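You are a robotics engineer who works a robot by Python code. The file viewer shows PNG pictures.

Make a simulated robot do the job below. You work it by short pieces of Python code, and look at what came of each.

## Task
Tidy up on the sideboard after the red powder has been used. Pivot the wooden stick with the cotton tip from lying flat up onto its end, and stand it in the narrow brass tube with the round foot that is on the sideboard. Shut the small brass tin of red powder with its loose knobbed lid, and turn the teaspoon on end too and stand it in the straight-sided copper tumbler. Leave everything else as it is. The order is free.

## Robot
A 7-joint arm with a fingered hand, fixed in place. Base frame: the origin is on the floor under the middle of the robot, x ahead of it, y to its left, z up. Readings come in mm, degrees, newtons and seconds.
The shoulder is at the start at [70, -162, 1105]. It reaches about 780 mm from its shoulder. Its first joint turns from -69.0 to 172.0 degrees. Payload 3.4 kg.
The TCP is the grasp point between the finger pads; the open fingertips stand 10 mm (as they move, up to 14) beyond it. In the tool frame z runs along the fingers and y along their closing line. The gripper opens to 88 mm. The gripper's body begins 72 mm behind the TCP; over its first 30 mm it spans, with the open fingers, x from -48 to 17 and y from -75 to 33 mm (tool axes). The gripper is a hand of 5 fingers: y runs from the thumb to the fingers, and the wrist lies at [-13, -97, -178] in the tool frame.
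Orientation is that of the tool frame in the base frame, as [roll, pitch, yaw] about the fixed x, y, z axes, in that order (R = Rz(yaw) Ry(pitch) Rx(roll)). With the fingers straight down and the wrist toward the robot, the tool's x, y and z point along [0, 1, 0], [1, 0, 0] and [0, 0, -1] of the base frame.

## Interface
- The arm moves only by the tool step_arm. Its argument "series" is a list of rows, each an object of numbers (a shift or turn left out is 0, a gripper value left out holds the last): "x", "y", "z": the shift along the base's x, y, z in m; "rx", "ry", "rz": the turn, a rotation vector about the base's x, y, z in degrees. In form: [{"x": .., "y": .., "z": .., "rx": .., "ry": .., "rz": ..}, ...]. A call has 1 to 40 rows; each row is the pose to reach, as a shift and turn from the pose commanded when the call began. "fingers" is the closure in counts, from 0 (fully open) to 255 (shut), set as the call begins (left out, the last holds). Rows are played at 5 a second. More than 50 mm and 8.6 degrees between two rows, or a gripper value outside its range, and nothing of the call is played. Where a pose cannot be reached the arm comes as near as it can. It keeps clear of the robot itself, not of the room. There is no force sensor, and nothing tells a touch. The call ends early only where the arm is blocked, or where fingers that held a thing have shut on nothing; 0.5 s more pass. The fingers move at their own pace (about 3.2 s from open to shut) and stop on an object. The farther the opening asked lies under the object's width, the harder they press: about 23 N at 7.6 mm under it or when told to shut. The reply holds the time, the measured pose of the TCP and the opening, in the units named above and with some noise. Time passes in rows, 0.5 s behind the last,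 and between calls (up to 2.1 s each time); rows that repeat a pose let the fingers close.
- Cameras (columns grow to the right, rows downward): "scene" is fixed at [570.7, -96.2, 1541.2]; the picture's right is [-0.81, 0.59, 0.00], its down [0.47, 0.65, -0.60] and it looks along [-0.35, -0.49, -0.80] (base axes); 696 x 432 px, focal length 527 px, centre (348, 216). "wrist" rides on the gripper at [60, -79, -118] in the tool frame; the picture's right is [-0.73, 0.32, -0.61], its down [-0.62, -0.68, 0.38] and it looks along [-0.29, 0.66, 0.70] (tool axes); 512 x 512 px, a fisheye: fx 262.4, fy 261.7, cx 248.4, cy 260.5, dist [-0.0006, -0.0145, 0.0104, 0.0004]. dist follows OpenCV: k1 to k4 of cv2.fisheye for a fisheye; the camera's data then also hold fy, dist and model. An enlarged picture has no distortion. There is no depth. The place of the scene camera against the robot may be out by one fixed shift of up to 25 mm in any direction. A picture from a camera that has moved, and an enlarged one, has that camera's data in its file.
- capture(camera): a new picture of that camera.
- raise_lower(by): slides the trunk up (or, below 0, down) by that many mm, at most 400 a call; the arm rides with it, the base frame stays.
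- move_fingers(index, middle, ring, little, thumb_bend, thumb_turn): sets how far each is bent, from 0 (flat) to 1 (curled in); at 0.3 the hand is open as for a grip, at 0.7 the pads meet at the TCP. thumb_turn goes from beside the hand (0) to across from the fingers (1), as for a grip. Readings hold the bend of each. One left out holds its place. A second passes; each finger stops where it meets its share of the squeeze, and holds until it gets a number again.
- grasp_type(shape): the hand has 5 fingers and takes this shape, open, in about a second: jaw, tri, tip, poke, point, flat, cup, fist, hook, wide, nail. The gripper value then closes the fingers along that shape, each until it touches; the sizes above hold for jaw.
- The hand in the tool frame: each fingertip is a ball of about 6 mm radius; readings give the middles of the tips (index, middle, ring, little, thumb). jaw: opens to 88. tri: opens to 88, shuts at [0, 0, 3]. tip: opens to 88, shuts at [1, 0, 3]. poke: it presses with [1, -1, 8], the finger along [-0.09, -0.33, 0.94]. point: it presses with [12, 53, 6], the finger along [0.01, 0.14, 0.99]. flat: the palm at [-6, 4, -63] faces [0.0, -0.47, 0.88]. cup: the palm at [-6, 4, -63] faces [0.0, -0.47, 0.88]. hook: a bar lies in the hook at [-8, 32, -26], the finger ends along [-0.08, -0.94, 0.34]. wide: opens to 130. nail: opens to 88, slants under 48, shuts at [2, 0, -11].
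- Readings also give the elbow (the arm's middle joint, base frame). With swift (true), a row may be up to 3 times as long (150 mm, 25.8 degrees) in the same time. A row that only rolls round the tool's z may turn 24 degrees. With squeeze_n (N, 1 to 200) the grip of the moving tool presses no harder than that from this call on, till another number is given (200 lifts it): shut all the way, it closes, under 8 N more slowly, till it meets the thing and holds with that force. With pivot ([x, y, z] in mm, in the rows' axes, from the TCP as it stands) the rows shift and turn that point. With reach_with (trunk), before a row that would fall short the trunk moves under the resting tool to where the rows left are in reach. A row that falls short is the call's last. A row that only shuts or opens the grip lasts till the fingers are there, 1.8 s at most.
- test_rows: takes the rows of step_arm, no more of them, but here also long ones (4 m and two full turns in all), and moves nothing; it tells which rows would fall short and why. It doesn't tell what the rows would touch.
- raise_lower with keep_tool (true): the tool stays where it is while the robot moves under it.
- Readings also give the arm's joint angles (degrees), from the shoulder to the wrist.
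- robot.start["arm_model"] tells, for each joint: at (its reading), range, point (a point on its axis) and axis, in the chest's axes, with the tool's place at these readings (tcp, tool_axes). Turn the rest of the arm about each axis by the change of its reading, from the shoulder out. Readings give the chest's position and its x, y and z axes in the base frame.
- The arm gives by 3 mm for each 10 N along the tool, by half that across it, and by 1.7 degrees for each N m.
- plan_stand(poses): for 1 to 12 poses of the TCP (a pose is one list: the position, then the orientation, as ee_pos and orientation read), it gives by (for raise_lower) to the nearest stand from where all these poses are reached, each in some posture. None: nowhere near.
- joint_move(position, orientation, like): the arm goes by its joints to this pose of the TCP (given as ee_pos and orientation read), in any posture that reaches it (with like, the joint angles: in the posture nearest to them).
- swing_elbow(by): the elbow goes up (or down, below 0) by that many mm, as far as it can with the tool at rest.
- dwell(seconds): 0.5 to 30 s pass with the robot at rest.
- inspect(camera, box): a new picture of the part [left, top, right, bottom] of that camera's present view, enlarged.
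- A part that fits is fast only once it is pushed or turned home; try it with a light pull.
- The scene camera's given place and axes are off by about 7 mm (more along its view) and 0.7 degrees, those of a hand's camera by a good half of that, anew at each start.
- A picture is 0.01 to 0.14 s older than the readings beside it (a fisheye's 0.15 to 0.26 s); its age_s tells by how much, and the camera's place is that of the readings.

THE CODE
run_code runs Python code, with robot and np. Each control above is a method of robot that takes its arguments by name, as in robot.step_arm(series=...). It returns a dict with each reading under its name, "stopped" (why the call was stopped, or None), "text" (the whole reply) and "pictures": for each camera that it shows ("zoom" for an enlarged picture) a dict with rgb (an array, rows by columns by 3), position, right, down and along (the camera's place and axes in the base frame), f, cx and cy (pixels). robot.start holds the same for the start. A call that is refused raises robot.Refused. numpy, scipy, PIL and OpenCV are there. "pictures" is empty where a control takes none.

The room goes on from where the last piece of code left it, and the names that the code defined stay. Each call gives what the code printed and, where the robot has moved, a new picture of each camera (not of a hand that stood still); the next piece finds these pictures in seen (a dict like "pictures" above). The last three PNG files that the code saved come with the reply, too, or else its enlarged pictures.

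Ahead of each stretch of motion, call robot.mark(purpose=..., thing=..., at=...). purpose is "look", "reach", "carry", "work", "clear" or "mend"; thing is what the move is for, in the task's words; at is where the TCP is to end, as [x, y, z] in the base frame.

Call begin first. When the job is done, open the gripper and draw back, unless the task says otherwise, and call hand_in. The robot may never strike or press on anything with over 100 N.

Request:
begin()

```text
The code runs in /workdir/runs/start0.
t: 0.0
ee_pos: [264.2, -372.4, 1007.3]
orientation: [-180.0, 0.0, 90.0]
opening: 87.8
shape: jaw
bend: [0.3, 0.3, 0.3, 0.3, 0.3, 0.97]
fingertips: [[5.2, 49.4, 2.7], [-9.2, 49.6, 3.4], [-22.8, 49.6, 0.5], [-35.9, 48.1, -16.2], [0.4, -49.4, 1.7]]
joint angles: [43.1, 142.2, -54.5, 139.5, 112.2, -28.4, 5.8]
elbow: [-77.5, -371.3, 1285.6]
trunk travel left (down, up): [-591.0, 349.0]
chest position: [0.4, -3.0, 1104.4]
chest axes: [[1.0, 0.0002, 0.0007], [-0.0002, 1.0, 0.0022], [-0.0007, -0.0022, 1.0]]
at 0 s; pictures: scene, wrist
```

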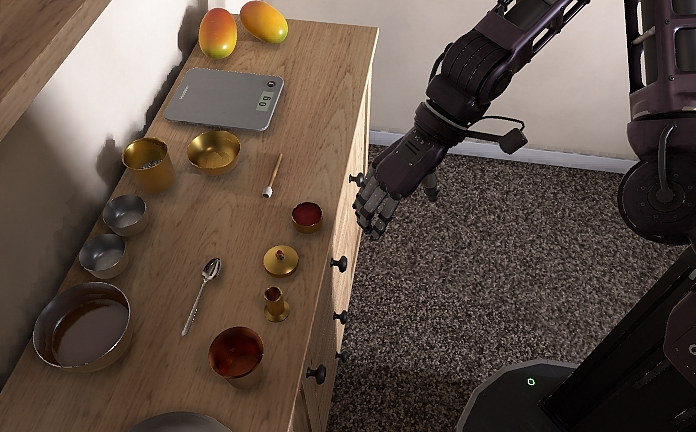

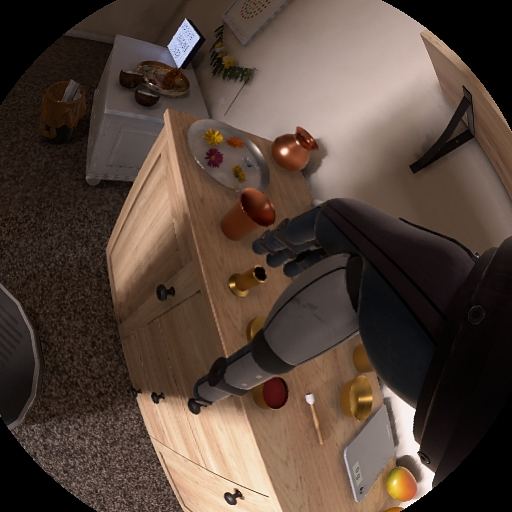

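```python
import numpy as np, cv2, json
from PIL import Image
s=robot.start
for k,v in s.items():
    if k!='pictures': print(k, v)
for c,p in s['pictures'].items():
    print(c,{k:(v if k!='rgb' else v.shape) for k,v in p.items()})
z1=robot.inspect(camera='scene',box=[230,140,350,240])
z2=robot.inspect(camera='scene',box=[220,230,340,330])
z3=robot.inspect(camera='scene',box=[160,245,290,395])
for z in (z1,z2,z3):
    print({k:(v if k!='rgb' else v.shape) for k,v in z['pictures']['zoom'].items()})
```

```text
stopped None
text t: 0.0
ee_pos: [264.2, -372.4, 1007.3]
orientation: [-180.0, 0.0, 90.0]
opening: 87.8
shape: jaw
bend: [0.3, 0.3, 0.3, 0.3, 0.3, 0.97]
fingertips: [[5.2, 49.4, 2.7], [-9.2, 49.6, 3.4], [-22.8, 49.6, 0.5], [-35.9, 48.1, -16.2], [0.4, -49.4, 1.7]]
joint angles: [43.1, 142.2, -54.5, 139.5, 112.2, -28.4, 5.8]
elbow: [-77.5, -371.3, 1285.6]
trunk travel left (down, up): [-591.0, 349.0]
chest position: [0.4, -3.0, 1104.4]
chest axes: [[1.0, 0.0002, 0.0007], [-0.0002, 1.0, 0.0022], [-0.0007, -0.0022, 1.0]]
t 0.0
ee_pos [264.2, -372.4, 1007.3]
orientation [-180.0, 0.0, 90.0]
opening 87.8
shape jaw
bend [0.3, 0.3, 0.3, 0.3, 0.3, 0.97]
fingertips [[5.2, 49.4, 2.7], [-9.2, 49.6, 3.4], [-22.8, 49.6, 0.5], [-35.9, 48.1, -16.2], [0.4, -49.4, 1.7]]
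joint angles [43.1, 142.2, -54.5, 139.5, 112.2, -28.4, 5.8]
elbow [-77.5, -371.3, 1285.6]
trunk travel left (down, up) [-591.0, 349.0]
chest position [0.4, -3.0, 1104.4]
chest axes [[1.0, 0.0002, 0.0007], [-0.0002, 1.0, 0.0022], [-0.0007, -0.0022, 1.0]]
arm_model {'at': [43.12, 142.19, -54.49, 139.5, 112.25, -28.43, 5.78], 'range': [[-66.0, 170.0], [-23.0, 147.0], [-147.0, 147.0], [2.0, 144.0], [-164.0, 164.0], [-81.0, 81.0], [-172.0, 172.0]], 'point': [[70.8, -92.7, 0.2], [70.8, -159.3, 0.3], [20.8, -216.0, 53.9], [-74.1, -366.6, 179.9], [8.3, -387.9, 156.5], [169.3, -379.5, 82.3], [202.4, -379.6, 38.3]], 'axis': [[0.0, -1.0, 0.0022], [-0.7304, -0.0015, -0.683], [-0.5396, -0.6117, 0.5784], [0.3514, 0.4606, 0.8151], [0.9072, 0.0475, -0.418], [0.081, -0.9947, 0.0628], [0.6013, -0.0015, -0.7991]], 'slides': [False, False, False, False, False, False, False], 'tcp': [266.1, -367.2, -95.6], 'tool_axes': [[-0.0006, 1.0, -0.0023], [1.0, 0.0006, -0.0007], [-0.0007, -0.0023, -1.0]]}
scene {'position': array([ 570.7,  -96.2, 1541.2]), 'right': array([-0.8097,  0.5869,  0.    ]), 'down': array([ 0.4685,  0.6463, -0.6023]), 'along': array([-0.3535, -0.4877, -0.7982]), 'f': 526.9, 'cx': 348.0, 'cy': 216.0, 'age_s': 0.07, 'rgb': (432, 696, 3)}
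wrist {'position': array([ 186.2, -310.1, 1124.5]), 'right': array([ 0.3236, -0.7274,  0.6051]), 'down': array([-0.681 , -0.623 , -0.3848]), 'along': array([ 0.6569, -0.2876, -0.697 ]), 'f': 262.4, 'cx': 248.4, 'cy': 260.5, 'fy': 261.7, 'dist': array([-0.0006, -0.0145,  0.0104,  0.0004]), 'model': 'fisheye', 'age_s': 0.173, 'rgb': (512, 512, 3)}
{'position': array([ 570.7,  -96.2, 1541.2]), 'right': array([-0.8097,  0.5869,  0.    ]), 'down': array([ 0.4685,  0.6463, -0.6023]), 'along': array([-0.3535, -0.4877, -0.7982]), 'f': 2276.1, 'cx': 598.6, 'cy': 328.3, 'age_s': 0.07, 'rgb': (432, 696, 3)}
{'position': array([ 570.7,  -96.2, 1541.2]), 'right': array([-0.8097,  0.5869,  0.    ]), 'down': array([ 0.4685,  0.6463, -0.6023]), 'along': array([-0.3535, -0.4877, -0.7982]), 'f': 2276.1, 'cx': 641.8, 'cy': -60.5, 'age_s': 0.07, 'rgb': (432, 696, 3)}
{'position': array([ 570.7,  -96.2, 1541.2]), 'right': array([-0.8097,  0.5869,  0.    ]), 'down': array([ 0.4685,  0.6463, -0.6023]), 'along': array([-0.3535, -0.4877, -0.7982]), 'f': 1517.4, 'cx': 702.2, 'cy': -83.5, 'age_s': 0.07, 'rgb': (432, 696, 3)}
at 0 s; pictures: 002_zoom.png, 003_zoom.png, 004_zoom.png
```

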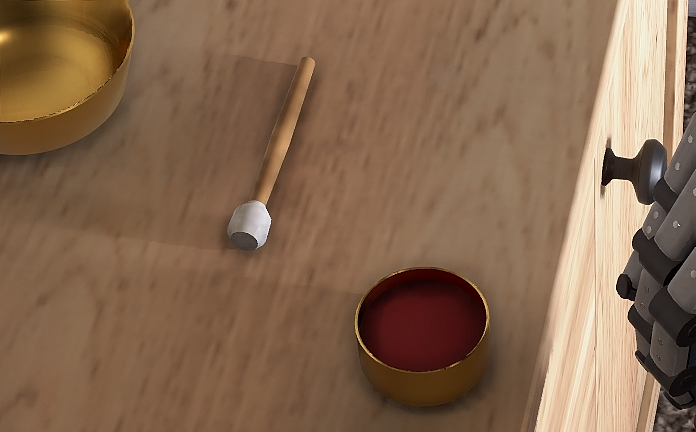

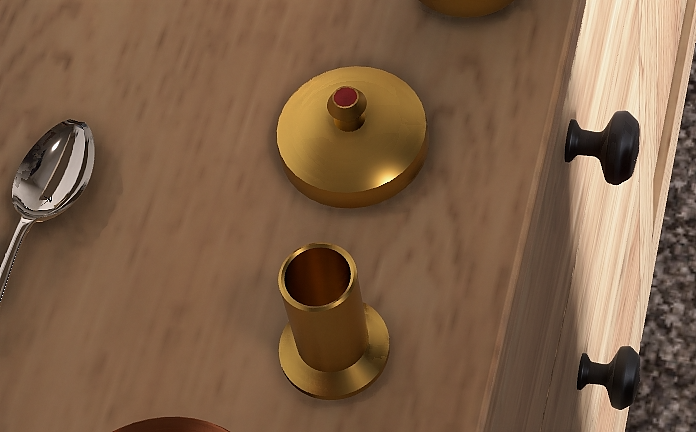

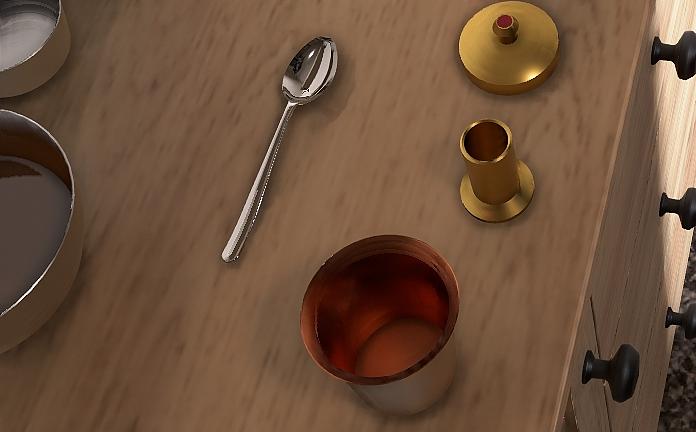

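```python
Z={'s_stick':z1['pictures']['zoom'],'s_lid':z2['pictures']['zoom'],'s_spoon':z3['pictures']['zoom']}
Z['w_stick']=robot.inspect(camera='wrist',box=[245,360,335,450])['pictures']['zoom']
Z['w_tube']=robot.inspect(camera='wrist',box=[205,250,305,350])['pictures']['zoom']
Z['w_tumb']=robot.inspect(camera='wrist',box=[200,170,300,270])['pictures']['zoom']
for k in Z: print(k,{a:(v if a!='rgb' else v.shape) for a,v in Z[k].items()})
```

```text
s_stick {'position': array([ 570.7,  -96.2, 1541.2]), 'right': array([-0.8097,  0.5869,  0.    ]), 'down': array([ 0.4685,  0.6463, -0.6023]), 'along': array([-0.3535, -0.4877, -0.7982]), 'f': 2276.1, 'cx': 598.6, 'cy': 328.3, 'age_s': 0.07, 'rgb': (432, 696, 3)}
s_lid {'position': array([ 570.7,  -96.2, 1541.2]), 'right': array([-0.8097,  0.5869,  0.    ]), 'down': array([ 0.4685,  0.6463, -0.6023]), 'along': array([-0.3535, -0.4877, -0.7982]), 'f': 2276.1, 'cx': 641.8, 'cy': -60.5, 'age_s': 0.07, 'rgb': (432, 696, 3)}
s_spoon {'position': array([ 570.7,  -96.2, 1541.2]), 'right': array([-0.8097,  0.5869,  0.    ]), 'down': array([ 0.4685,  0.6463, -0.6023]), 'along': array([-0.3535, -0.4877, -0.7982]), 'f': 1517.4, 'cx': 702.2, 'cy': -83.5, 'age_s': 0.07, 'rgb': (432, 696, 3)}
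w_stick {'position': array([ 186.2, -310.1, 1124.5]), 'right': array([ 0.3236, -0.7274,  0.6051]), 'down': array([-0.681 , -0.623 , -0.3848]), 'along': array([ 0.6569, -0.2876, -0.697 ]), 'f': 957.6, 'cx': 59.5, 'cy': -382.9, 'age_s': 0.173, 'rgb': (512, 512, 3)}
w_tube {'position': array([ 186.2, -310.1, 1124.5]), 'right': array([ 0.3236, -0.7274,  0.6051]), 'down': array([-0.681 , -0.623 , -0.3848]), 'along': array([ 0.6569, -0.2876, -0.697 ]), 'f': 1271.8, 'cx': 221.1, 'cy': 51.6, 'age_s': 0.173, 'rgb': (512, 512, 3)}
w_tumb {'position': array([ 186.2, -310.1, 1124.5]), 'right': array([ 0.3236, -0.7274,  0.6051]), 'down': array([-0.681 , -0.623 , -0.3848]), 'along': array([ 0.6569, -0.2876, -0.697 ]), 'f': 1271.8, 'cx': 247.3, 'cy': 464.7, 'age_s': 0.173, 'rgb': (512, 512, 3)}
at 0 s; pictures: 005_zoom.png, 006_zoom.png, 007_zoom.png
```

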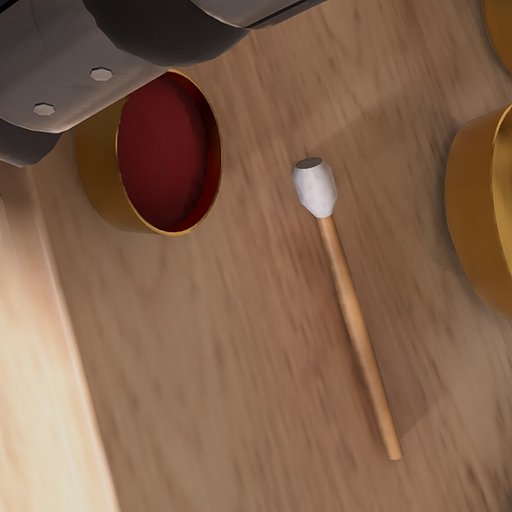

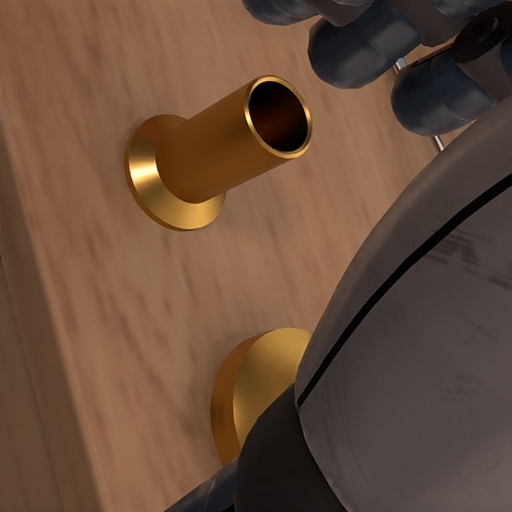

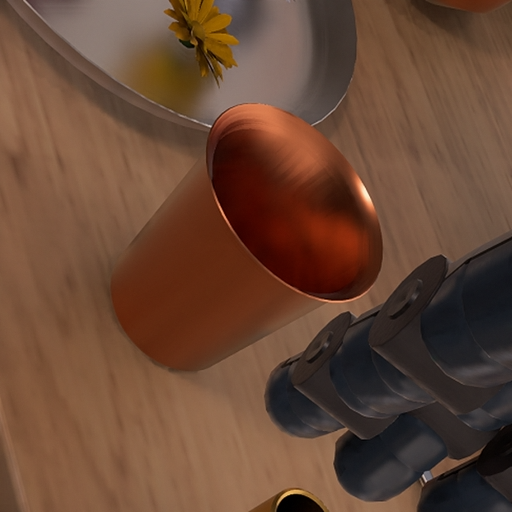

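```python
from scipy.spatial.transform import Rotation as Rot
def ray(c,u,v):
    if c.get('model')=='fisheye':
        K=np.array([[c['f'],0,c['cx']],[0,c['fy'],c['cy']],[0,0,1]])
        x=(u-c['cx'])/c['f'];y=(v-c['cy'])/c['fy'];td=np.hypot(x,y);th=td;k=c['dist']
        for _ in range(20):
            th=td/(1+k[0]*th**2+k[1]*th**4+k[2]*th**6+k[3]*th**8)
        d=np.array([x/td*np.sin(th),y/td*np.sin(th),np.cos(th)])
    else:
        d=np.array([(u-c['cx'])/c['f'],(v-c['cy'])/c['f'],1])
    D=d[0]*np.array(c['right'])+d[1]*np.array(c['down'])+d[2]*np.array(c['along'])
    return np.array(c['position'],float),D/np.linalg.norm(D)
def proj(c,P):
    q=np.array(P,float)-c['position']
    x,y,z=q@c['right'],q@c['down'],q@c['along']
    if c.get('model')=='fisheye':
        r=np.hypot(x,y);th=np.arctan2(r,z);k=c['dist']
        td=th*(1+k[0]*th**2+k[1]*th**4+k[2]*th**6+k[3]*th**8)
        return np.stack([c['cx']+c['f']*td*x/r,c['cy']+c['fy']*td*y/r],-1)
    return np.stack([c['cx']+c['f']*x/z,c['cy']+c['f']*y/z],-1)
def tri(*rays):
    A=np.zeros((3,3));b=np.zeros(3)
    for o,d in rays:
        M=np.eye(3)-np.outer(d,d);A+=M;b+=M@o
    P=np.linalg.solve(A,b)
    return P,[np.linalg.norm((np.eye(3)-np.outer(d,d))@(P-o)) for o,d in rays]
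def onz(c,u,v,z):
    o,d=ray(c,u,v);return o+d*(z-o[2])/d[2]
np.set_printoptions(precision=2,suppress=True)
print('stick end',tri(ray(Z['s_stick'],308,60),ray(Z['w_stick'],396,457)))
print('cotton end',tri(ray(Z['s_stick'],244,241),ray(Z['w_stick'],309,163)))
print('tube top',tri(ray(Z['s_lid'],317.5,276),ray(Z['w_tube'],278,117)))
print('tin top',tri(ray(Z['s_stick'],422,320),ray(Z['w_stick'],169,152)))
print('tumb top',tri(ray(Z['s_spoon'],380,310),ray(Z['w_tumb'],294,202)))
Z['s_hand']=robot.inspect(camera='scene',box=[335,150,455,250])['pictures']['zoom']
def Rof(r): return Rot.from_euler('xyz',r['orientation'],degrees=True).as_matrix()
def tips(r): return np.array(r['ee_pos'])+np.array(r['fingertips'])@Rof(r).T
im=Z['s_hand']['rgb'].copy()
for t in tips(s):
    u=proj(Z['s_hand'],t);print(t,u);cv2.circle(im,tuple(int(round(a)) for a in u),3,(0,255,0),-1)
Image.fromarray(im).save('a.png')
im=cv2.resize(s['pictures']['wrist']['rgb'],None,fx=2,fy=2,interpolation=cv2.INTER_CUBIC)
for t in tips(s):
    u=proj(s['pictures']['wrist'],t)*2;cv2.circle(im,tuple(int(round(a)) for a in u),3,(0,255,0),-1)
Image.fromarray(im).save('b.png')
```

```text
stick end (array([ 256.31, -754.23,  790.69]), [np.float64(1.0463805596265245), np.float64(1.0463805596264737)])
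cotton end (array([ 337.39, -670.55,  799.61]), [np.float64(2.864542241023956), np.float64(2.8645422410238983)])
tube top (array([ 440.18, -457.04,  852.82]), [np.float64(7.315341771376018), np.float64(7.3153417713759605)])
tin top (array([ 303.53, -583.9 ,  809.44]), [np.float64(3.950043285185505), np.float64(3.950043285185537)])
tumb top (array([ 528.28, -396.16,  877.13]), [np.float64(8.632520111919415), np.float64(8.63252011191953)])
[ 313.6 -367.2 1004.6] [316.66 381.53]
[ 313.8 -381.6 1003.9] [284.94 350.06]
[ 313.8 -395.2 1006.8] [256.64 313.48]
[ 312.3 -408.3 1023.5] [235.29 247.12]
[ 214.8 -372.  1005.6] [562.95 210.99]
at 0 s; pictures: a.png, b.png
```

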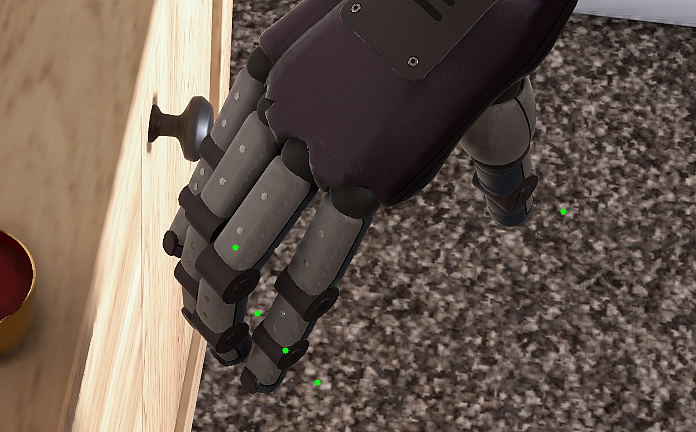

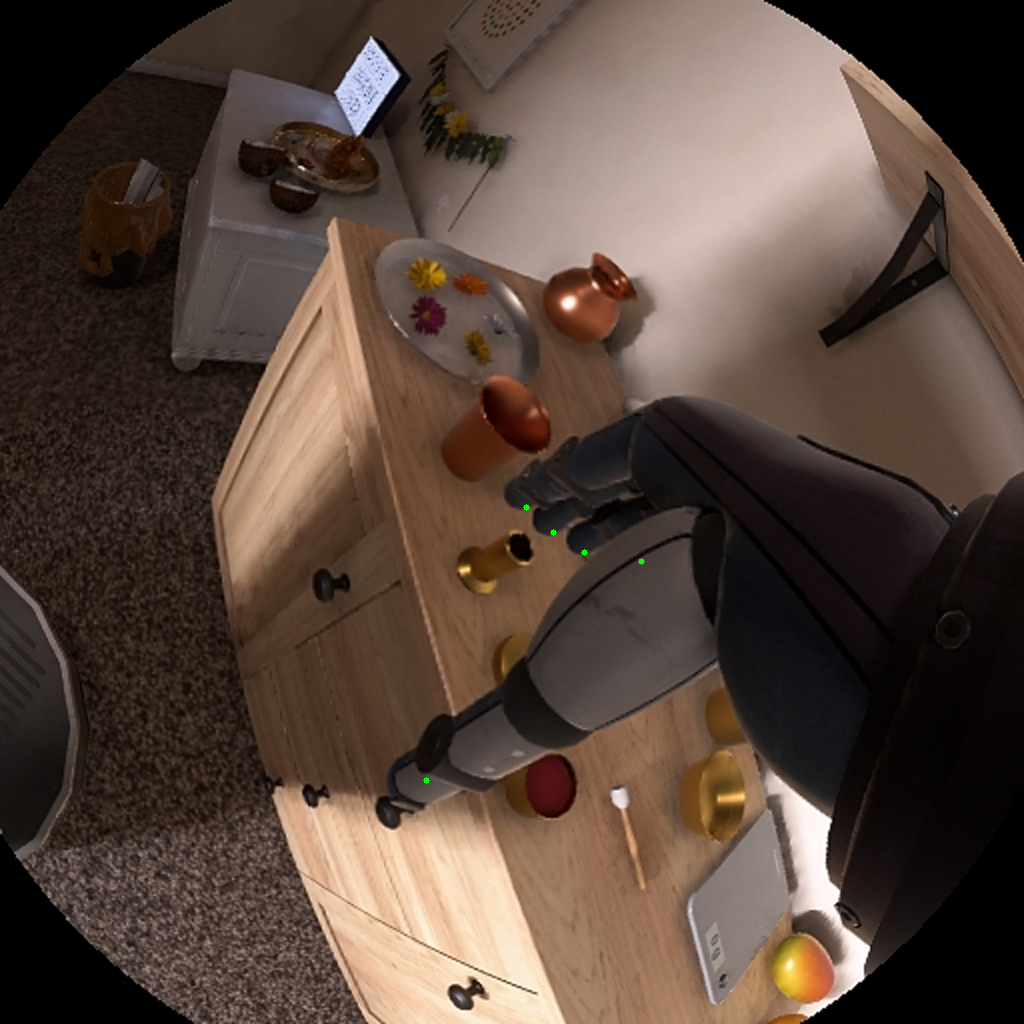

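```python
def insp(cam,box,name=None):
    r=robot.inspect(camera=cam,box=[int(round(b)) for b in box]);c=r['pictures']['zoom'];c['cam']=cam
    if name: Z[name]=c
    return c
for k in Z: Z[k]['cam']='scene' if k[0]=='s' else 'wrist'
r=robot.inspect(camera='wrist',box=[175,355,245,425]);print({k:v for k,v in r.items() if k!='pictures'})
Z['w_thumb']=r['pictures']['zoom'];Z['w_thumb']['cam']='wrist'
insp('wrist',[240,215,315,290],'w_fing')
insp('wrist',[325,400,430,505],'w_scale')
```

```text
{'stopped': None, 'text': '5.19 times; it has an f, cx and cy of its own', '5.19 times; it has an f, cx and cy of its own': ''}
at 0 s; pictures: 009_zoom.png, 010_zoom.png, 011_zoom.png
```

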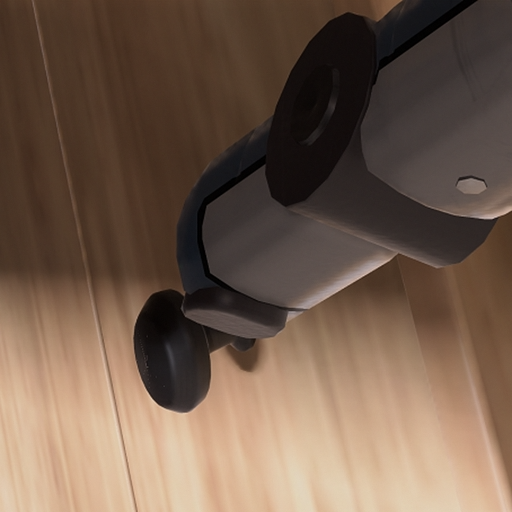

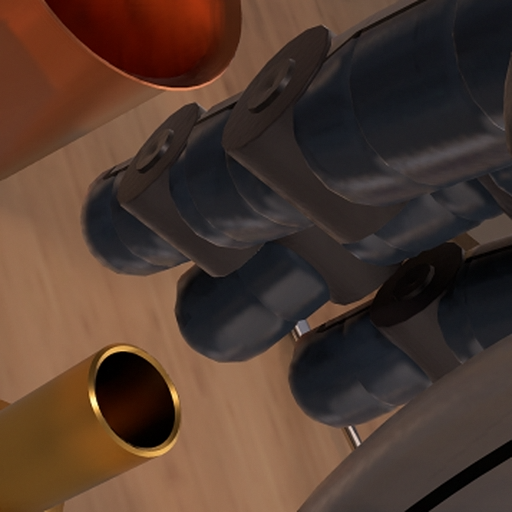

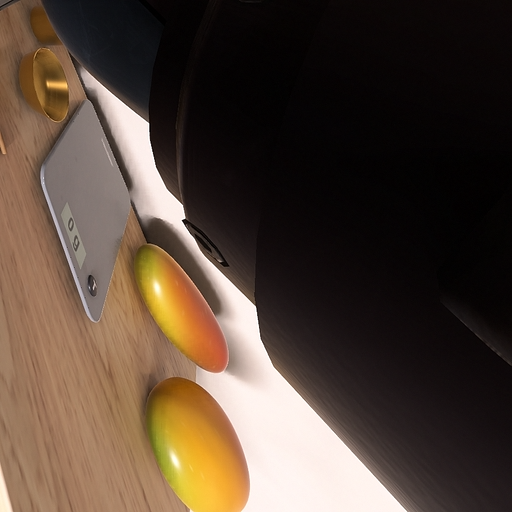

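```python
insp('scene',[155,55,300,145],'s_scale')
insp('scene',[275,197,339,237],'s_tin')
insp('scene',[249,241,313,281],'s_lid2')
print([ (Z[k]['f'],Z[k]['cx'],Z[k]['cy']) for k in ('s_tin','s_lid2')])
```

```text
[(5690.2, 790.8, 205.2), (5690.2, 1071.6, -270.0)]
at 0 s; pictures: 012_zoom.png, 013_zoom.png, 014_zoom.png
```

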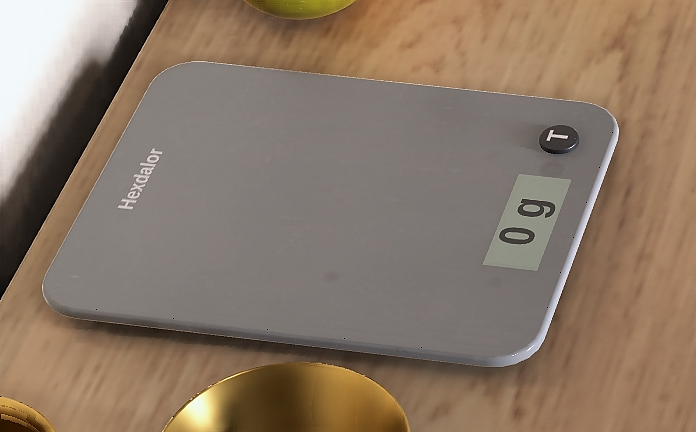

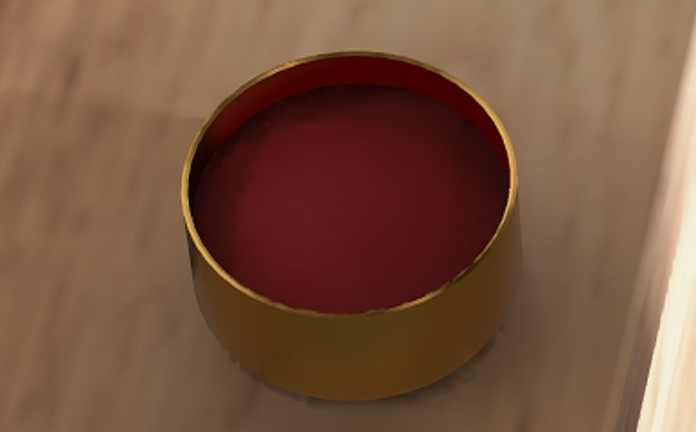

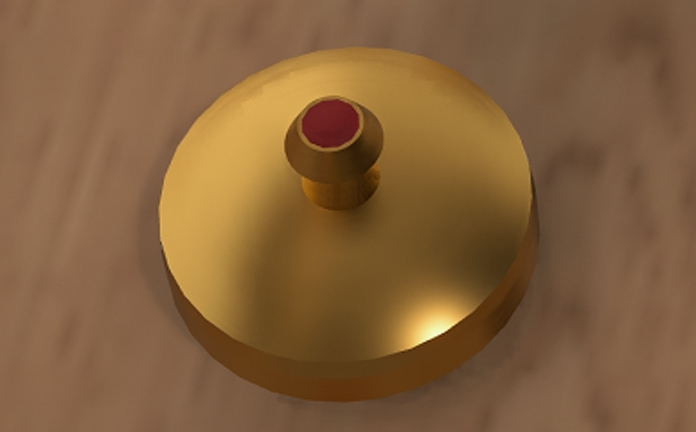

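```python
from scipy.optimize import least_squares
for k in Z: Z[k].setdefault('pose',0)
Z['w0']=dict(s['pictures']['wrist'],cam='wrist',pose=0);Z['s0']=dict(s['pictures']['scene'],cam='scene',pose=0)
POSES={0:s}
V={'sdt':np.zeros(3),'sdr':np.zeros(3),'wdt':np.zeros(3),'wdr':np.zeros(3),'zt':np.array([790.]),
   'stick_w':np.array([256,-754,793.]),'stick_c':np.array([337,-670,799.]),'stick_n':np.array([322,-686,797.]),
   'T':np.array([100,-900,810.]),'zero':np.array([150,-870,810.]),
   'tin':np.array([303,-584,815,26.]),'tube':np.array([440,-457,850,13.5]),'tubefoot':np.array([20.,2.]),
   'tumb':np.array([528,-396,877,38.]),'tumbfoot':np.array([28.]),'lid':np.array([390,-525,800,28.5]),'knobz':np.array([825.])}
def cor(c,V):
    c=dict(c);M=np.array([c['right'],c['down'],c['along']]).T
    if c['cam']=='scene':
        c['position']=c['position']+V['sdt'];M=M@Rot.from_rotvec(V['sdr'],degrees=True).as_matrix()
    else:
        c['position']=c['position']+M@V['wdt'];M=M@Rot.from_rotvec(V['wdr'],degrees=True).as_matrix()
        k='pn%s'%c.get('pose')
        if k in V:
            c['position']=c['position']+V[k][:3];M=Rot.from_rotvec(V[k][3:],degrees=True).as_matrix()@M
    c['right'],c['down'],c['along']=M.T
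    return c
ang=np.linspace(0,2*np.pi,181)
def circ(x,y,z,r): return np.stack([x+r*np.cos(ang),y+r*np.sin(ang),z+0*ang],1)
G={'tin_top':lambda V:V['tin'],'tin_bot':lambda V:[*V['tin'][:2],V['zt'][0]+1,V['tin'][3]-.5],
 'tube_top':lambda V:V['tube'],'tube_foot':lambda V:[*V['tube'][:2],V['zt'][0],V['tubefoot'][0]],
 'tumb_top':lambda V:V['tumb'],'tumb_bot':lambda V:[*V['tumb'][:2],V['zt'][0]+1,V['tumbfoot'][0]],
 'lid_top':lambda V:V['lid'],'lid_bot':lambda V:[*V['lid'][:2],V['zt'][0],V['lid'][3]],
 'knob':lambda V:np.array([*V['lid'][:2],V['knobz'][0]])}
PO=[('s_stick','stick_w',308,61,2),('w_stick','stick_w',396,456,2),('s_stick','stick_c',244,241,1.5),('w_stick','stick_c',309,163,1.5),
    ('s_scale','T',558,136,2),('w_scale','T',93.5,285,2),('s_scale','zero',517,235,2),('w_scale','zero',71,223,2),
    ('s_lid2','knob',330.5,122.5,2)]
CO=[('s_tin','tin_top',[(181,195),(355,51),(518,185),(345,318)],2),
    ('s_tin','tin_bot',[(355,400),(300,393),(420,389)],4),
    ('w_stick','tin_top',[(116,145),(222,155),(172,236),(172,69)],1.5),
    ('w_stick','tin_bot',[(77,145),(90,198)],3),
    ('s_lid','tube_top',[(278,277),(357,275),(318,243),(317,310)],1.5),
    ('s_lid','tube_foot',[(333,400),(298,388),(372,384)],1.5),
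    ('w_fing','tube_top',[(88,388),(181,413),(122,344),(147,458)],2),
    ('w_tube','tube_foot',[(124,162),(140,205),(132,132)],2),
    ('s_spoon','tumb_top',[(301,314),(460,301),(388,235),(374,385)],1.5),
    ('w_tumb','tumb_top',[(206,155),(383,245),(250,103),(337,302)],1.5),
    ('w_tumb','tumb_bot',[(111,290),(130,340),(180,370)],3),
    ('s_lid2','lid_top',[(160,215),(360,47),(531,190),(335,363)],2),
    ('s_lid2','lid_bot',[(345,402),(240,374),(460,363)],3),
    ('w_tube','lid_top',[(233,400),(290,327)],2),
    ('w_tube','lid_bot',[(211,410),(220,458)],2),
]
FO=[('w_fing',0,132,222),('w_fing',1,230,308),('w_fing',2,342,374),('w_thumb',4,250,250),
    ('s_hand',0,262,374),('s_hand',1,231,345),('s_hand',3,184,243),('s_hand',4,511,207)]
EXTRA=[]
def polydist(poly,pts):
    pts=np.array(pts,float);a=poly[:-1];b=poly[1:];out=[]
    e=b-a;L=np.linalg.norm(e,axis=1)
    for p in pts:
        t=np.clip(((p-a)*e).sum(1)/L**2,0,1);dd=np.linalg.norm(a+t[:,None]*e-p,axis=1);i=dd.argmin()
        out.append(dd[i]*np.sign(e[i,0]*(p-a[i])[1]-e[i,1]*(p-a[i])[0]))
    return np.array(out)
def resid(V,verbose=False):
    R=[V['sdt']/14,V['sdr']/.5,V['wdt']/3,V['wdr']/.3,[V['tubefoot'][1]-2]]
    for k in V:
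        if k.startswith('pn'): R.append(V[k]/np.array([.4,.4,.4,.1,.1,.1]))
    C={}
    def cc(n):
        if n not in C: C[n]=cor(Z[n],V)
        return C[n]
    for n,f,u,v,sg in PO:
        P=G[f](V) if f in G else V[f];e=proj(cc(n),P)-[u,v];R.append(e/sg)
        if verbose: print(n,f,e)
    for n,f,pts,sg in CO:
        e=polydist(proj(cc(n),circ(*G[f](V))),pts);R.append(e/sg)
        if verbose: print(n,f,e)
    for n,i,u,v in FO:
        c=cc(n);P=tips(POSES[c['pose']])[i];e=(proj(c,P)-[u,v])*((P-c['position'])@c['along'])/c['f'];R.append(e/1.5)
        if verbose: print(n,i,'mm',e)
    for f in EXTRA: R.append(np.atleast_1d(f(V)))
    return np.concatenate(R)
def solve(verbose=True):
    keys=list(V);sz=np.cumsum([0]+[len(V[k]) for k in keys])
    un=lambda x:{k:x[sz[i]:sz[i+1]] for i,k in enumerate(keys)}
    r=least_squares(lambda x:resid(un(x)),np.concatenate([V[k] for k in keys]),loss='soft_l1',x_scale='jac')
    V.update(un(r.x));sd=un(np.sqrt(np.diag(np.linalg.pinv(r.jac.T@r.jac))))
    resid(V,verbose);print('cost',r.cost)
    for k in keys: print(k,V[k],'+-',sd[k])
solve()
```

```text
code6:81: RuntimeWarning: invalid value encountered in sqrt
  V.update(un(r.x));sd=un(np.sqrt(np.diag(np.linalg.pinv(r.jac.T@r.jac))))
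s_stick stick_w [ 0.   -0.37]
w_stick stick_w [-0.23 -0.13]
s_stick stick_c [-0.04 -0.25]
w_stick stick_c [-0.21 -0.1 ]
s_scale T [-0.1   0.31]
w_scale T [0.48 0.34]
s_scale zero [-0.05  0.24]
w_scale zero [0.45 0.3 ]
s_lid2 knob [ 0.23 -0.04]
s_tin tin_top [ 0.46 -0.12  0.6  -0.19]
s_tin tin_bot [0.51 0.16 1.65]
w_stick tin_top [-0.89 -0.88  0.26 -0.21]
w_stick tin_bot [-0.94 -2.16]
s_lid tube_top [ 0.95  0.03 -0.62 -1.32]
s_lid tube_foot [ 0.53 -0.93  0.3 ]
w_fing tube_top [ 0.25 -0.12  0.08  0.49]
w_tube tube_foot [ 0.11 -1.16  0.92]
s_spoon tumb_top [ 0.03  0.1  -0.33 -0.07]
w_tumb tumb_top [ 0.22  0.35 -0.15 -0.14]
w_tumb tumb_bot [-0.7   0.87 -0.02]
s_lid2 lid_top [-0.62  0.72 -0.56  0.41]
s_lid2 lid_bot [ 1.21 -0.78 -1.2 ]
w_tube lid_top [0.51 0.39]
w_tube lid_bot [0.17 0.27]
w_fing 0 mm [0.31 0.24]
w_fing 1 mm [-0.    0.58]
w_fing 2 mm [-0.36  0.94]
w_thumb 4 mm [ 0.39 -1.52]
s_hand 0 mm [0.13 0.43]
s_hand 1 mm [ 0.23 -0.24]
s_hand 3 mm [-0.36 -0.39]
s_hand 4 mm [0.09 0.16]
cost 7.2435412833578265
sdt [-11.43  13.18   2.64] +- [4.53 5.11 7.37]
sdr [-0.01 -0.16 -0.27] +- [0.27 0.34 0.31]
wdt [1.79 2.96 7.62] +- [1.11 1.27 2.41]
wdr [-0.26  0.14  0.1 ] +- [0.31 0.27 0.24]
zt [803.55] +- [3.72]
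stick_w [ 253.52 -730.87  807.13] +- [2.33 6.2  4.63]
stick_c [ 330.62 -653.72  812.35] +- [2.05 4.69 4.1 ]
stick_n [   6.9  -224.66  733.32] +- [nan nan nan]
T [ 171.05 -901.86  825.5 ] +- [ 4.02 10.24  6.49]
zero [ 217.74 -857.18  824.38] +- [3.47 9.24 6.26]
tin [ 298.21 -566.42  827.24   26.56] +- [1.55 3.27 3.45 0.39]
tube [ 430.4  -451.    857.56   13.23] +- [2.28 1.9  2.99 0.27]
tubefoot [19.56  2.  ] +- [0.59 1.  ]
tumb [ 518.01 -393.65  878.54   36.25] +- [3.27 1.77 2.98 0.53]
tumbfoot [24.3] +- [1.29]
lid [ 379.75 -520.98  814.69   28.02] +- [1.91 2.74 3.61 0.43]
knobz [836.67] +- [3.35]
at 0 s; pictures: none, as the robot has not moved
```

```python
V.pop('stick_n')
zt=V['zt'][0]
C=lambda n:cor(Z[n],V)
print('front edge',onz(C('s0'),378,28,zt),onz(C('s0'),289,430,zt))
print('back edge',onz(C('s0'),190,55,zt),onz(C('s0'),2,392,zt))
print('spoon handle end',onz(C('s_spoon'),229,261,zt+2),'neck',onz(C('s_spoon'),292,104,zt+10),'tip',onz(C('s_spoon'),326,38,zt+8))
for n,u,v,h in [('brassbowl',214,149,35),('brasscup',144,153,60),('steel1',124,211,35),('steel2',102,252,35),('bigbowl',82,325,50),('plate edge',180,412,15)]:
    print(n,onz(C('s0'),u,v,zt+h))
AM=s['arm_model']
def fk(q,r=None):
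    r=r or s
    Rm=np.eye(3);t=np.zeros(3);pts=[]
    for i in range(7):
        p=np.array(AM['point'][i]);a=np.array(AM['axis'][i]);a=a/np.linalg.norm(a)
        pts.append(Rm@p+t)
        Ri=Rot.from_rotvec(a*np.radians(q[i]-AM['at'][i])).as_matrix()
        t=t+Rm@(p-Ri@p);Rm=Rm@Ri
    Ca=np.array(r['chest axes']).T;cp=np.array(r['chest position'])
    return Ca@(Rm@np.array(AM['tcp'])+t)+cp,Ca@Rm@np.array(AM['tool_axes']).T,np.array(pts)@Ca.T+cp
lo,hi=np.array(AM['range']).T
def ik(P,Rm,q0,r=None):
    def f(q):
        p,R_,_=fk(q,r);return np.r_[p-P,Rot.from_matrix(R_@Rm.T).as_rotvec()*300,(q-q0)*.02]
    o=least_squares(f,np.clip(q0,lo+1,hi-1),bounds=(lo,hi));return o.x,np.linalg.norm(o.fun[:6])
def Rdown(yaw): return Rot.from_euler('xyz',[180,0,yaw],degrees=True).as_matrix()
def Rtilt(yaw,a): return Rdown(yaw)@Rot.from_euler('y',a,degrees=True).as_matrix()
def eul(Rm): return Rot.from_matrix(Rm).as_euler('xyz',degrees=True)
print(Rtilt(45,90))
q0=np.array(s['joint angles'])
for n,P,Rm in [('lid',[380,-521,835],Rdown(60)),('tin',[298,-566,855],Rdown(60)),('spoon',[520,-490,800],Rdown(35)),('stick',[305,-680,800],Rdown(45))]+[('tumb%d'%y,[518,-394,1000],Rtilt(y,90)) for y in (45,20,0,-20)]+[('tube%d'%y,[430,-451,890],Rtilt(y,90)) for y in (45,20,0,-20)]:
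    q,e=ik(np.array(P),Rm,q0);pts=fk(q)[2];print(n,q.round(0),round(e,1),'elbow',pts[3].round(0),'wrist',pts[5].round(0))
```

```text
front edge [-155.37 -955.57  803.55] [ 508.61 -289.4   803.55]
back edge [  258.88 -1121.7    803.55] [ 809.45 -567.84  803.55]
spoon handle end [ 565.48 -496.24  805.55] neck [ 497.39 -556.91  813.55] tip [ 462.07 -586.05  811.55]
brassbowl [ 360.47 -786.32  838.55]
brasscup [ 473.17 -824.87  863.55]
steel1 [ 550.42 -743.92  838.55]
steel2 [ 609.79 -685.02  838.55]
bigbowl [ 675.45 -568.24  853.55]
plate edge [ 616.67 -390.45  818.55]
[[ 0.    0.71  0.71]
 [ 0.   -0.71  0.71]
 [ 1.    0.   -0.  ]]
lid [ 41. 101. -69. 104.  56. -35.  59.] 0.0 elbow [  58. -471. 1135.] wrist [ 290. -484. 1013.]
tin [ 47. 114. -82. 104.  71. -23.  42.] 0.0 elbow [   0. -456. 1176.] wrist [ 208. -529. 1033.]
spoon [-65. 139.   0.  79.  72. -24. 113.] 0.0 elbow [ 293. -366. 1178.] wrist [ 454. -418.  978.]
stick [ 25.  99. -70.  70. 100. -16.  24.] 0.0 elbow [  71. -472. 1127.] wrist [ 228. -620.  978.]
tumb45 [ 37.  92. -63. 103.  95.  26.  82.] 0.0 elbow [  89. -472. 1103.] wrist [ 324. -451.  987.]
tumb20 [ 36.  89. -61. 119. 149.  53.  27.] 0.0 elbow [ 100. -471. 1088.] wrist [ 318. -364.  987.]
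tumb0 [ 30.  76. -48. 123. 159.  81.   7.] 0.0 elbow [ 136. -456. 1030.] wrist [ 340. -297.  987.]
tumb-20 [ 15.  29.  -5. 118. 134.  81. -37.] 0.0 elbow [ 171. -309.  850.] wrist [ 384. -242.  987.]
tube45 [ 22.  92. -77.  90.  79.  55.  98.] 0.0 elbow [  85. -472. 1089.] wrist [ 236. -508.  877.]
tube20 [ 23.  92. -79. 109. 120.  65.  60.] 0.0 elbow [  84. -472. 1089.] wrist [ 230. -421.  877.]
tube0 [ -2.  84. -47. 117. 139.  81.  38.] 0.1 elbow [  89. -467. 1049.] wrist [ 252. -354.  877.]
tube-20 [-14.  47.  -7. 117. 133.  81.  -1.] 0.0 elbow [  49. -388.  892.] wrist [ 296. -299.  877.]
at 0 s; pictures: none, as the robot has not moved
```

```python
from scipy.spatial.transform import Slerp
from scipy.interpolate import PchipInterpolator
CMD={'P':np.array(s['ee_pos'],float),'R':Rof(s)}
LAST={'r':s}
def rows_of(poses):
    out=[]
    for P,Rm in poses:
        d=(np.array(P)-CMD['P'])/1000;rv=Rot.from_matrix(Rm@CMD['R'].T).as_rotvec(degrees=True)
        out.append(dict(x=float(d[0]),y=float(d[1]),z=float(d[2]),rx=float(rv[0]),ry=float(rv[1]),rz=float(rv[2])))
    return out
def path(wps,step=35,astep=7,ease=True,start=None):
    P0,R0=start or (CMD['P'],CMD['R'])
    Ps=[P0];Rs=[R0]
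    for P,Rm in wps: Ps.append(np.array(P,float));Rs.append(Rs[-1] if Rm is None else Rm)
    L=[max(np.linalg.norm(Ps[i+1]-Ps[i])/step,np.degrees(Rot.from_matrix(Rs[i+1]@Rs[i].T).magnitude())/astep,1e-3) for i in range(len(wps))]
    T=np.r_[0,np.cumsum(L)];fP=PchipInterpolator(T,np.array(Ps));fR=Slerp(T,Rot.from_matrix(Rs))
    n=int(np.ceil(T[-1]+(1 if ease and T[-1]>1.5 else 0)-1e-6));w=np.ones(n)
    if ease and n>2: w[0]=w[-1]=.5
    ts=np.minimum(np.cumsum(w)/w.sum()*T[-1],T[-1])
    return [(fP(t),fR(t).as_matrix()) for t in ts]
def show(r):
    LAST['r']=r
    print({k:r.get(k) for k in ('stopped','t','ee_pos','orientation','opening','bend','fingertips','joint angles','elbow','chest position')})
def play(poses,**kw):
    r=robot.step_arm(series=rows_of(poses),**kw);CMD['P']=np.array(poses[-1][0],float);CMD['R']=poses[-1][1];show(r)
    if r['stopped']: print(r['text'])
    return r
def newpose(r):
    i=max(POSES)+1;POSES[i]=r;return i
def look(cam,P,half,name):
    i=max(POSES);r=POSES[i]
    if cam=='wrist':
        c=dict(robot.capture(camera='wrist')['pictures']['wrist'],cam='wrist',pose=i);Z['w%d'%i]=c
    else: c=Z['s0']
    c=cor(c,V);u,v=proj(c,P);h=half/np.linalg.norm(np.array(P)-c['position'])*c['f']
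    z=insp(cam,[max(u-h,0),max(v-h,0),min(u+h,c['rgb'].shape[1]),min(v+h,c['rgb'].shape[0])],name);z['pose']=i;return z
Rl=Rdown(60)
Pl=np.array([*V['lid'][:2],890])+2*Rl[:,0]
ps=path([(Pl,Rl)])
print(robot.test_rows(series=rows_of(ps))['text'])
robot.mark(purpose='reach',thing='loose knobbed lid',at=[float(Pl[0]),float(Pl[1]),835.0])
show(robot.grasp_type(shape='tri'))
r=play(ps,fingers=130);newpose(r)
look('wrist',[*V['lid'][:2],818],42,'w1_lid');look('wrist',[*V['tube'][:2],835],50,'w1_tube');look('scene',Pl,65,'s1_hand')
```

```text
every row is in reach
fingertips at the last pose, as now bent (base frame): [[427.0, -538.0, 889.0], [421.0, -550.0, 888.0], [414.0, -562.0, 891.0], [406.0, -573.0, 907.0], [339.0, -492.0, 890.0]]
{'stopped': None, 't': 0.9, 'ee_pos': [263.9, -372.7, 1007.2], 'orientation': [179.9, -0.1, 90.0], 'opening': 86.3, 'bend': [0.31, 0.3, 0.92, 0.93, 0.3, 0.97], 'fingertips': [[7.4, 49.3, 1.1], [-6.1, 49.3, 2.4], [-20.5, -6.3, -42.9], [-31.0, -6.6, -47.0], [0.4, -49.4, 1.7]], 'joint angles': [43.3, 142.2, -54.7, 139.4, 112.3, -28.5, 5.6], 'elbow': [-76.7, -369.4, 1284.1], 'chest position': [0.4, -3.0, 1104.4]}
{'stopped': None, 't': 3.7, 'ee_pos': [382.1, -520.2, 890.3], 'orientation': [179.8, 0.0, 59.8], 'opening': 42.1, 'bend': [0.5, 0.51, 0.95, 0.96, 0.51, 1.0], 'fingertips': [[6.9, 27.5, 3.0], [-6.3, 26.2, 2.8], [-21.0, -5.9, -46.1], [-30.0, -7.7, -52.0], [0.6, -28.8, 3.1]], 'joint angles': [29.0, 107.0, -52.0, 106.7, 65.8, -37.8, 55.0], 'elbow': [50.3, -467.2, 1173.8], 'chest position': [-0.8, -2.6, 1105.0]}
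at 4 s; pictures: scene, wrist, 019_zoom.png, 021_zoom.png, 022_zoom.png
```

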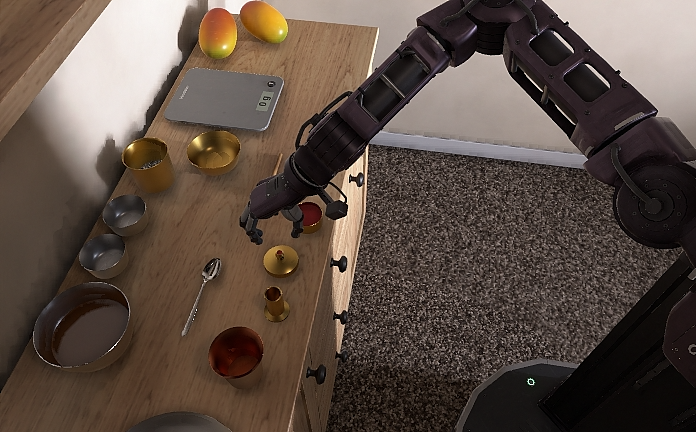

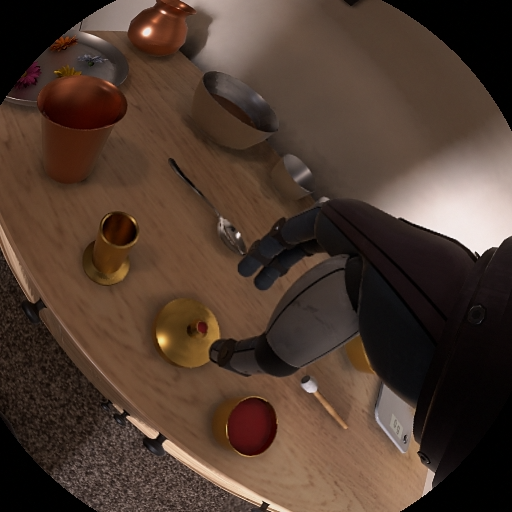

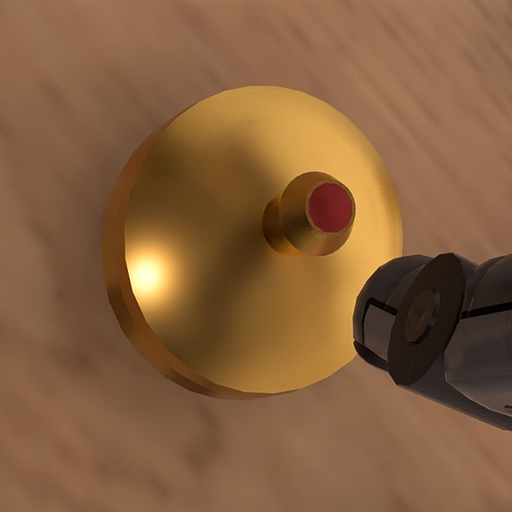

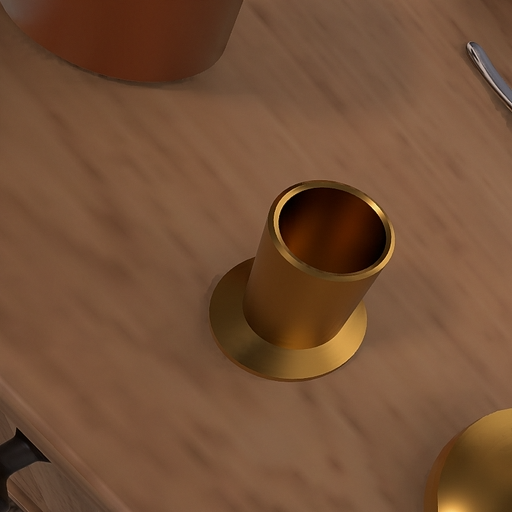

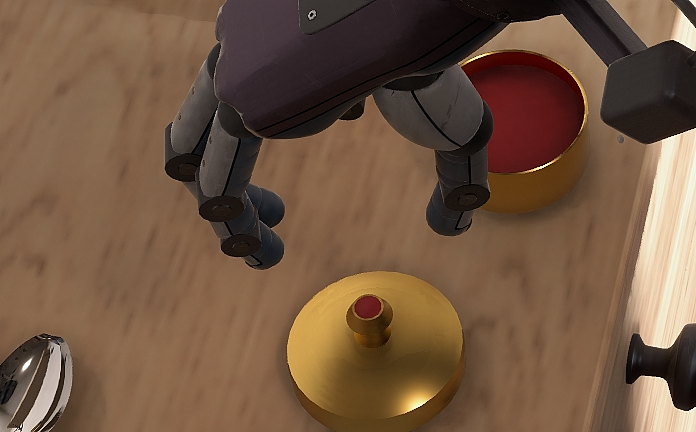

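```python
look('wrist',[*V['tin'][:2],818],40,'w1_tin');look('wrist',[295,-690,808],45,'w1_stick');look('wrist',[512,-542,808],65,'w1_spoon')
```

```text
at 4 s; pictures: 025_zoom.png, 027_zoom.png, 029_zoom.png
```

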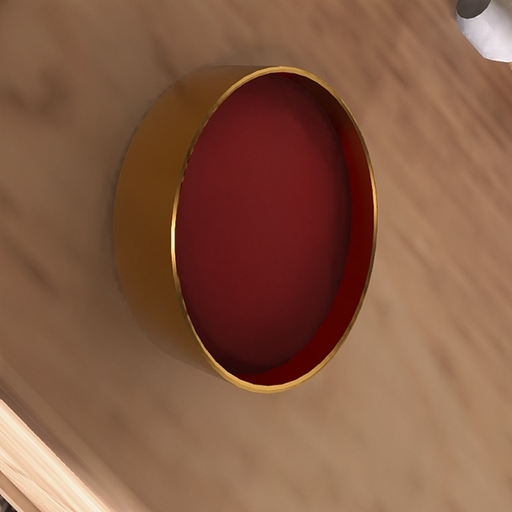

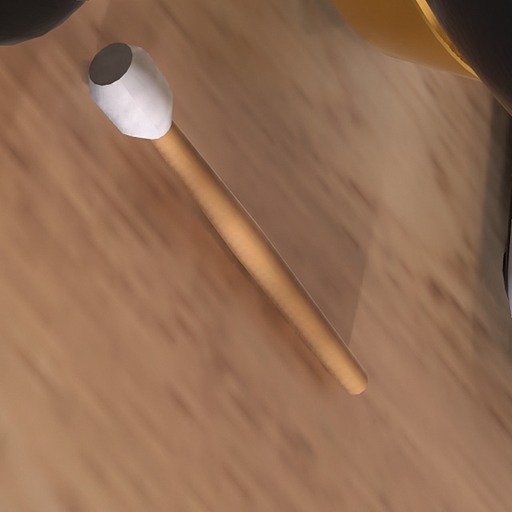

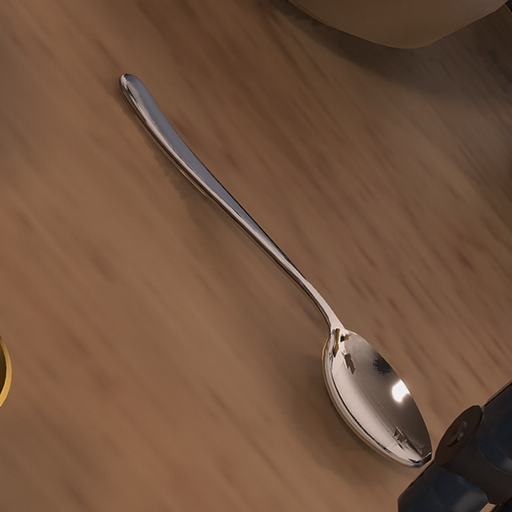

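```python
look('wrist',[*V['tumb'][:2],850],55,'w1_tumb');look('wrist',CMD['P'],38,'w1_fing');look('scene',[512,-542,808],70,'s1_spoon')
```

```text
at 4 s; pictures: 031_zoom.png, 033_zoom.png, 034_zoom.png
```

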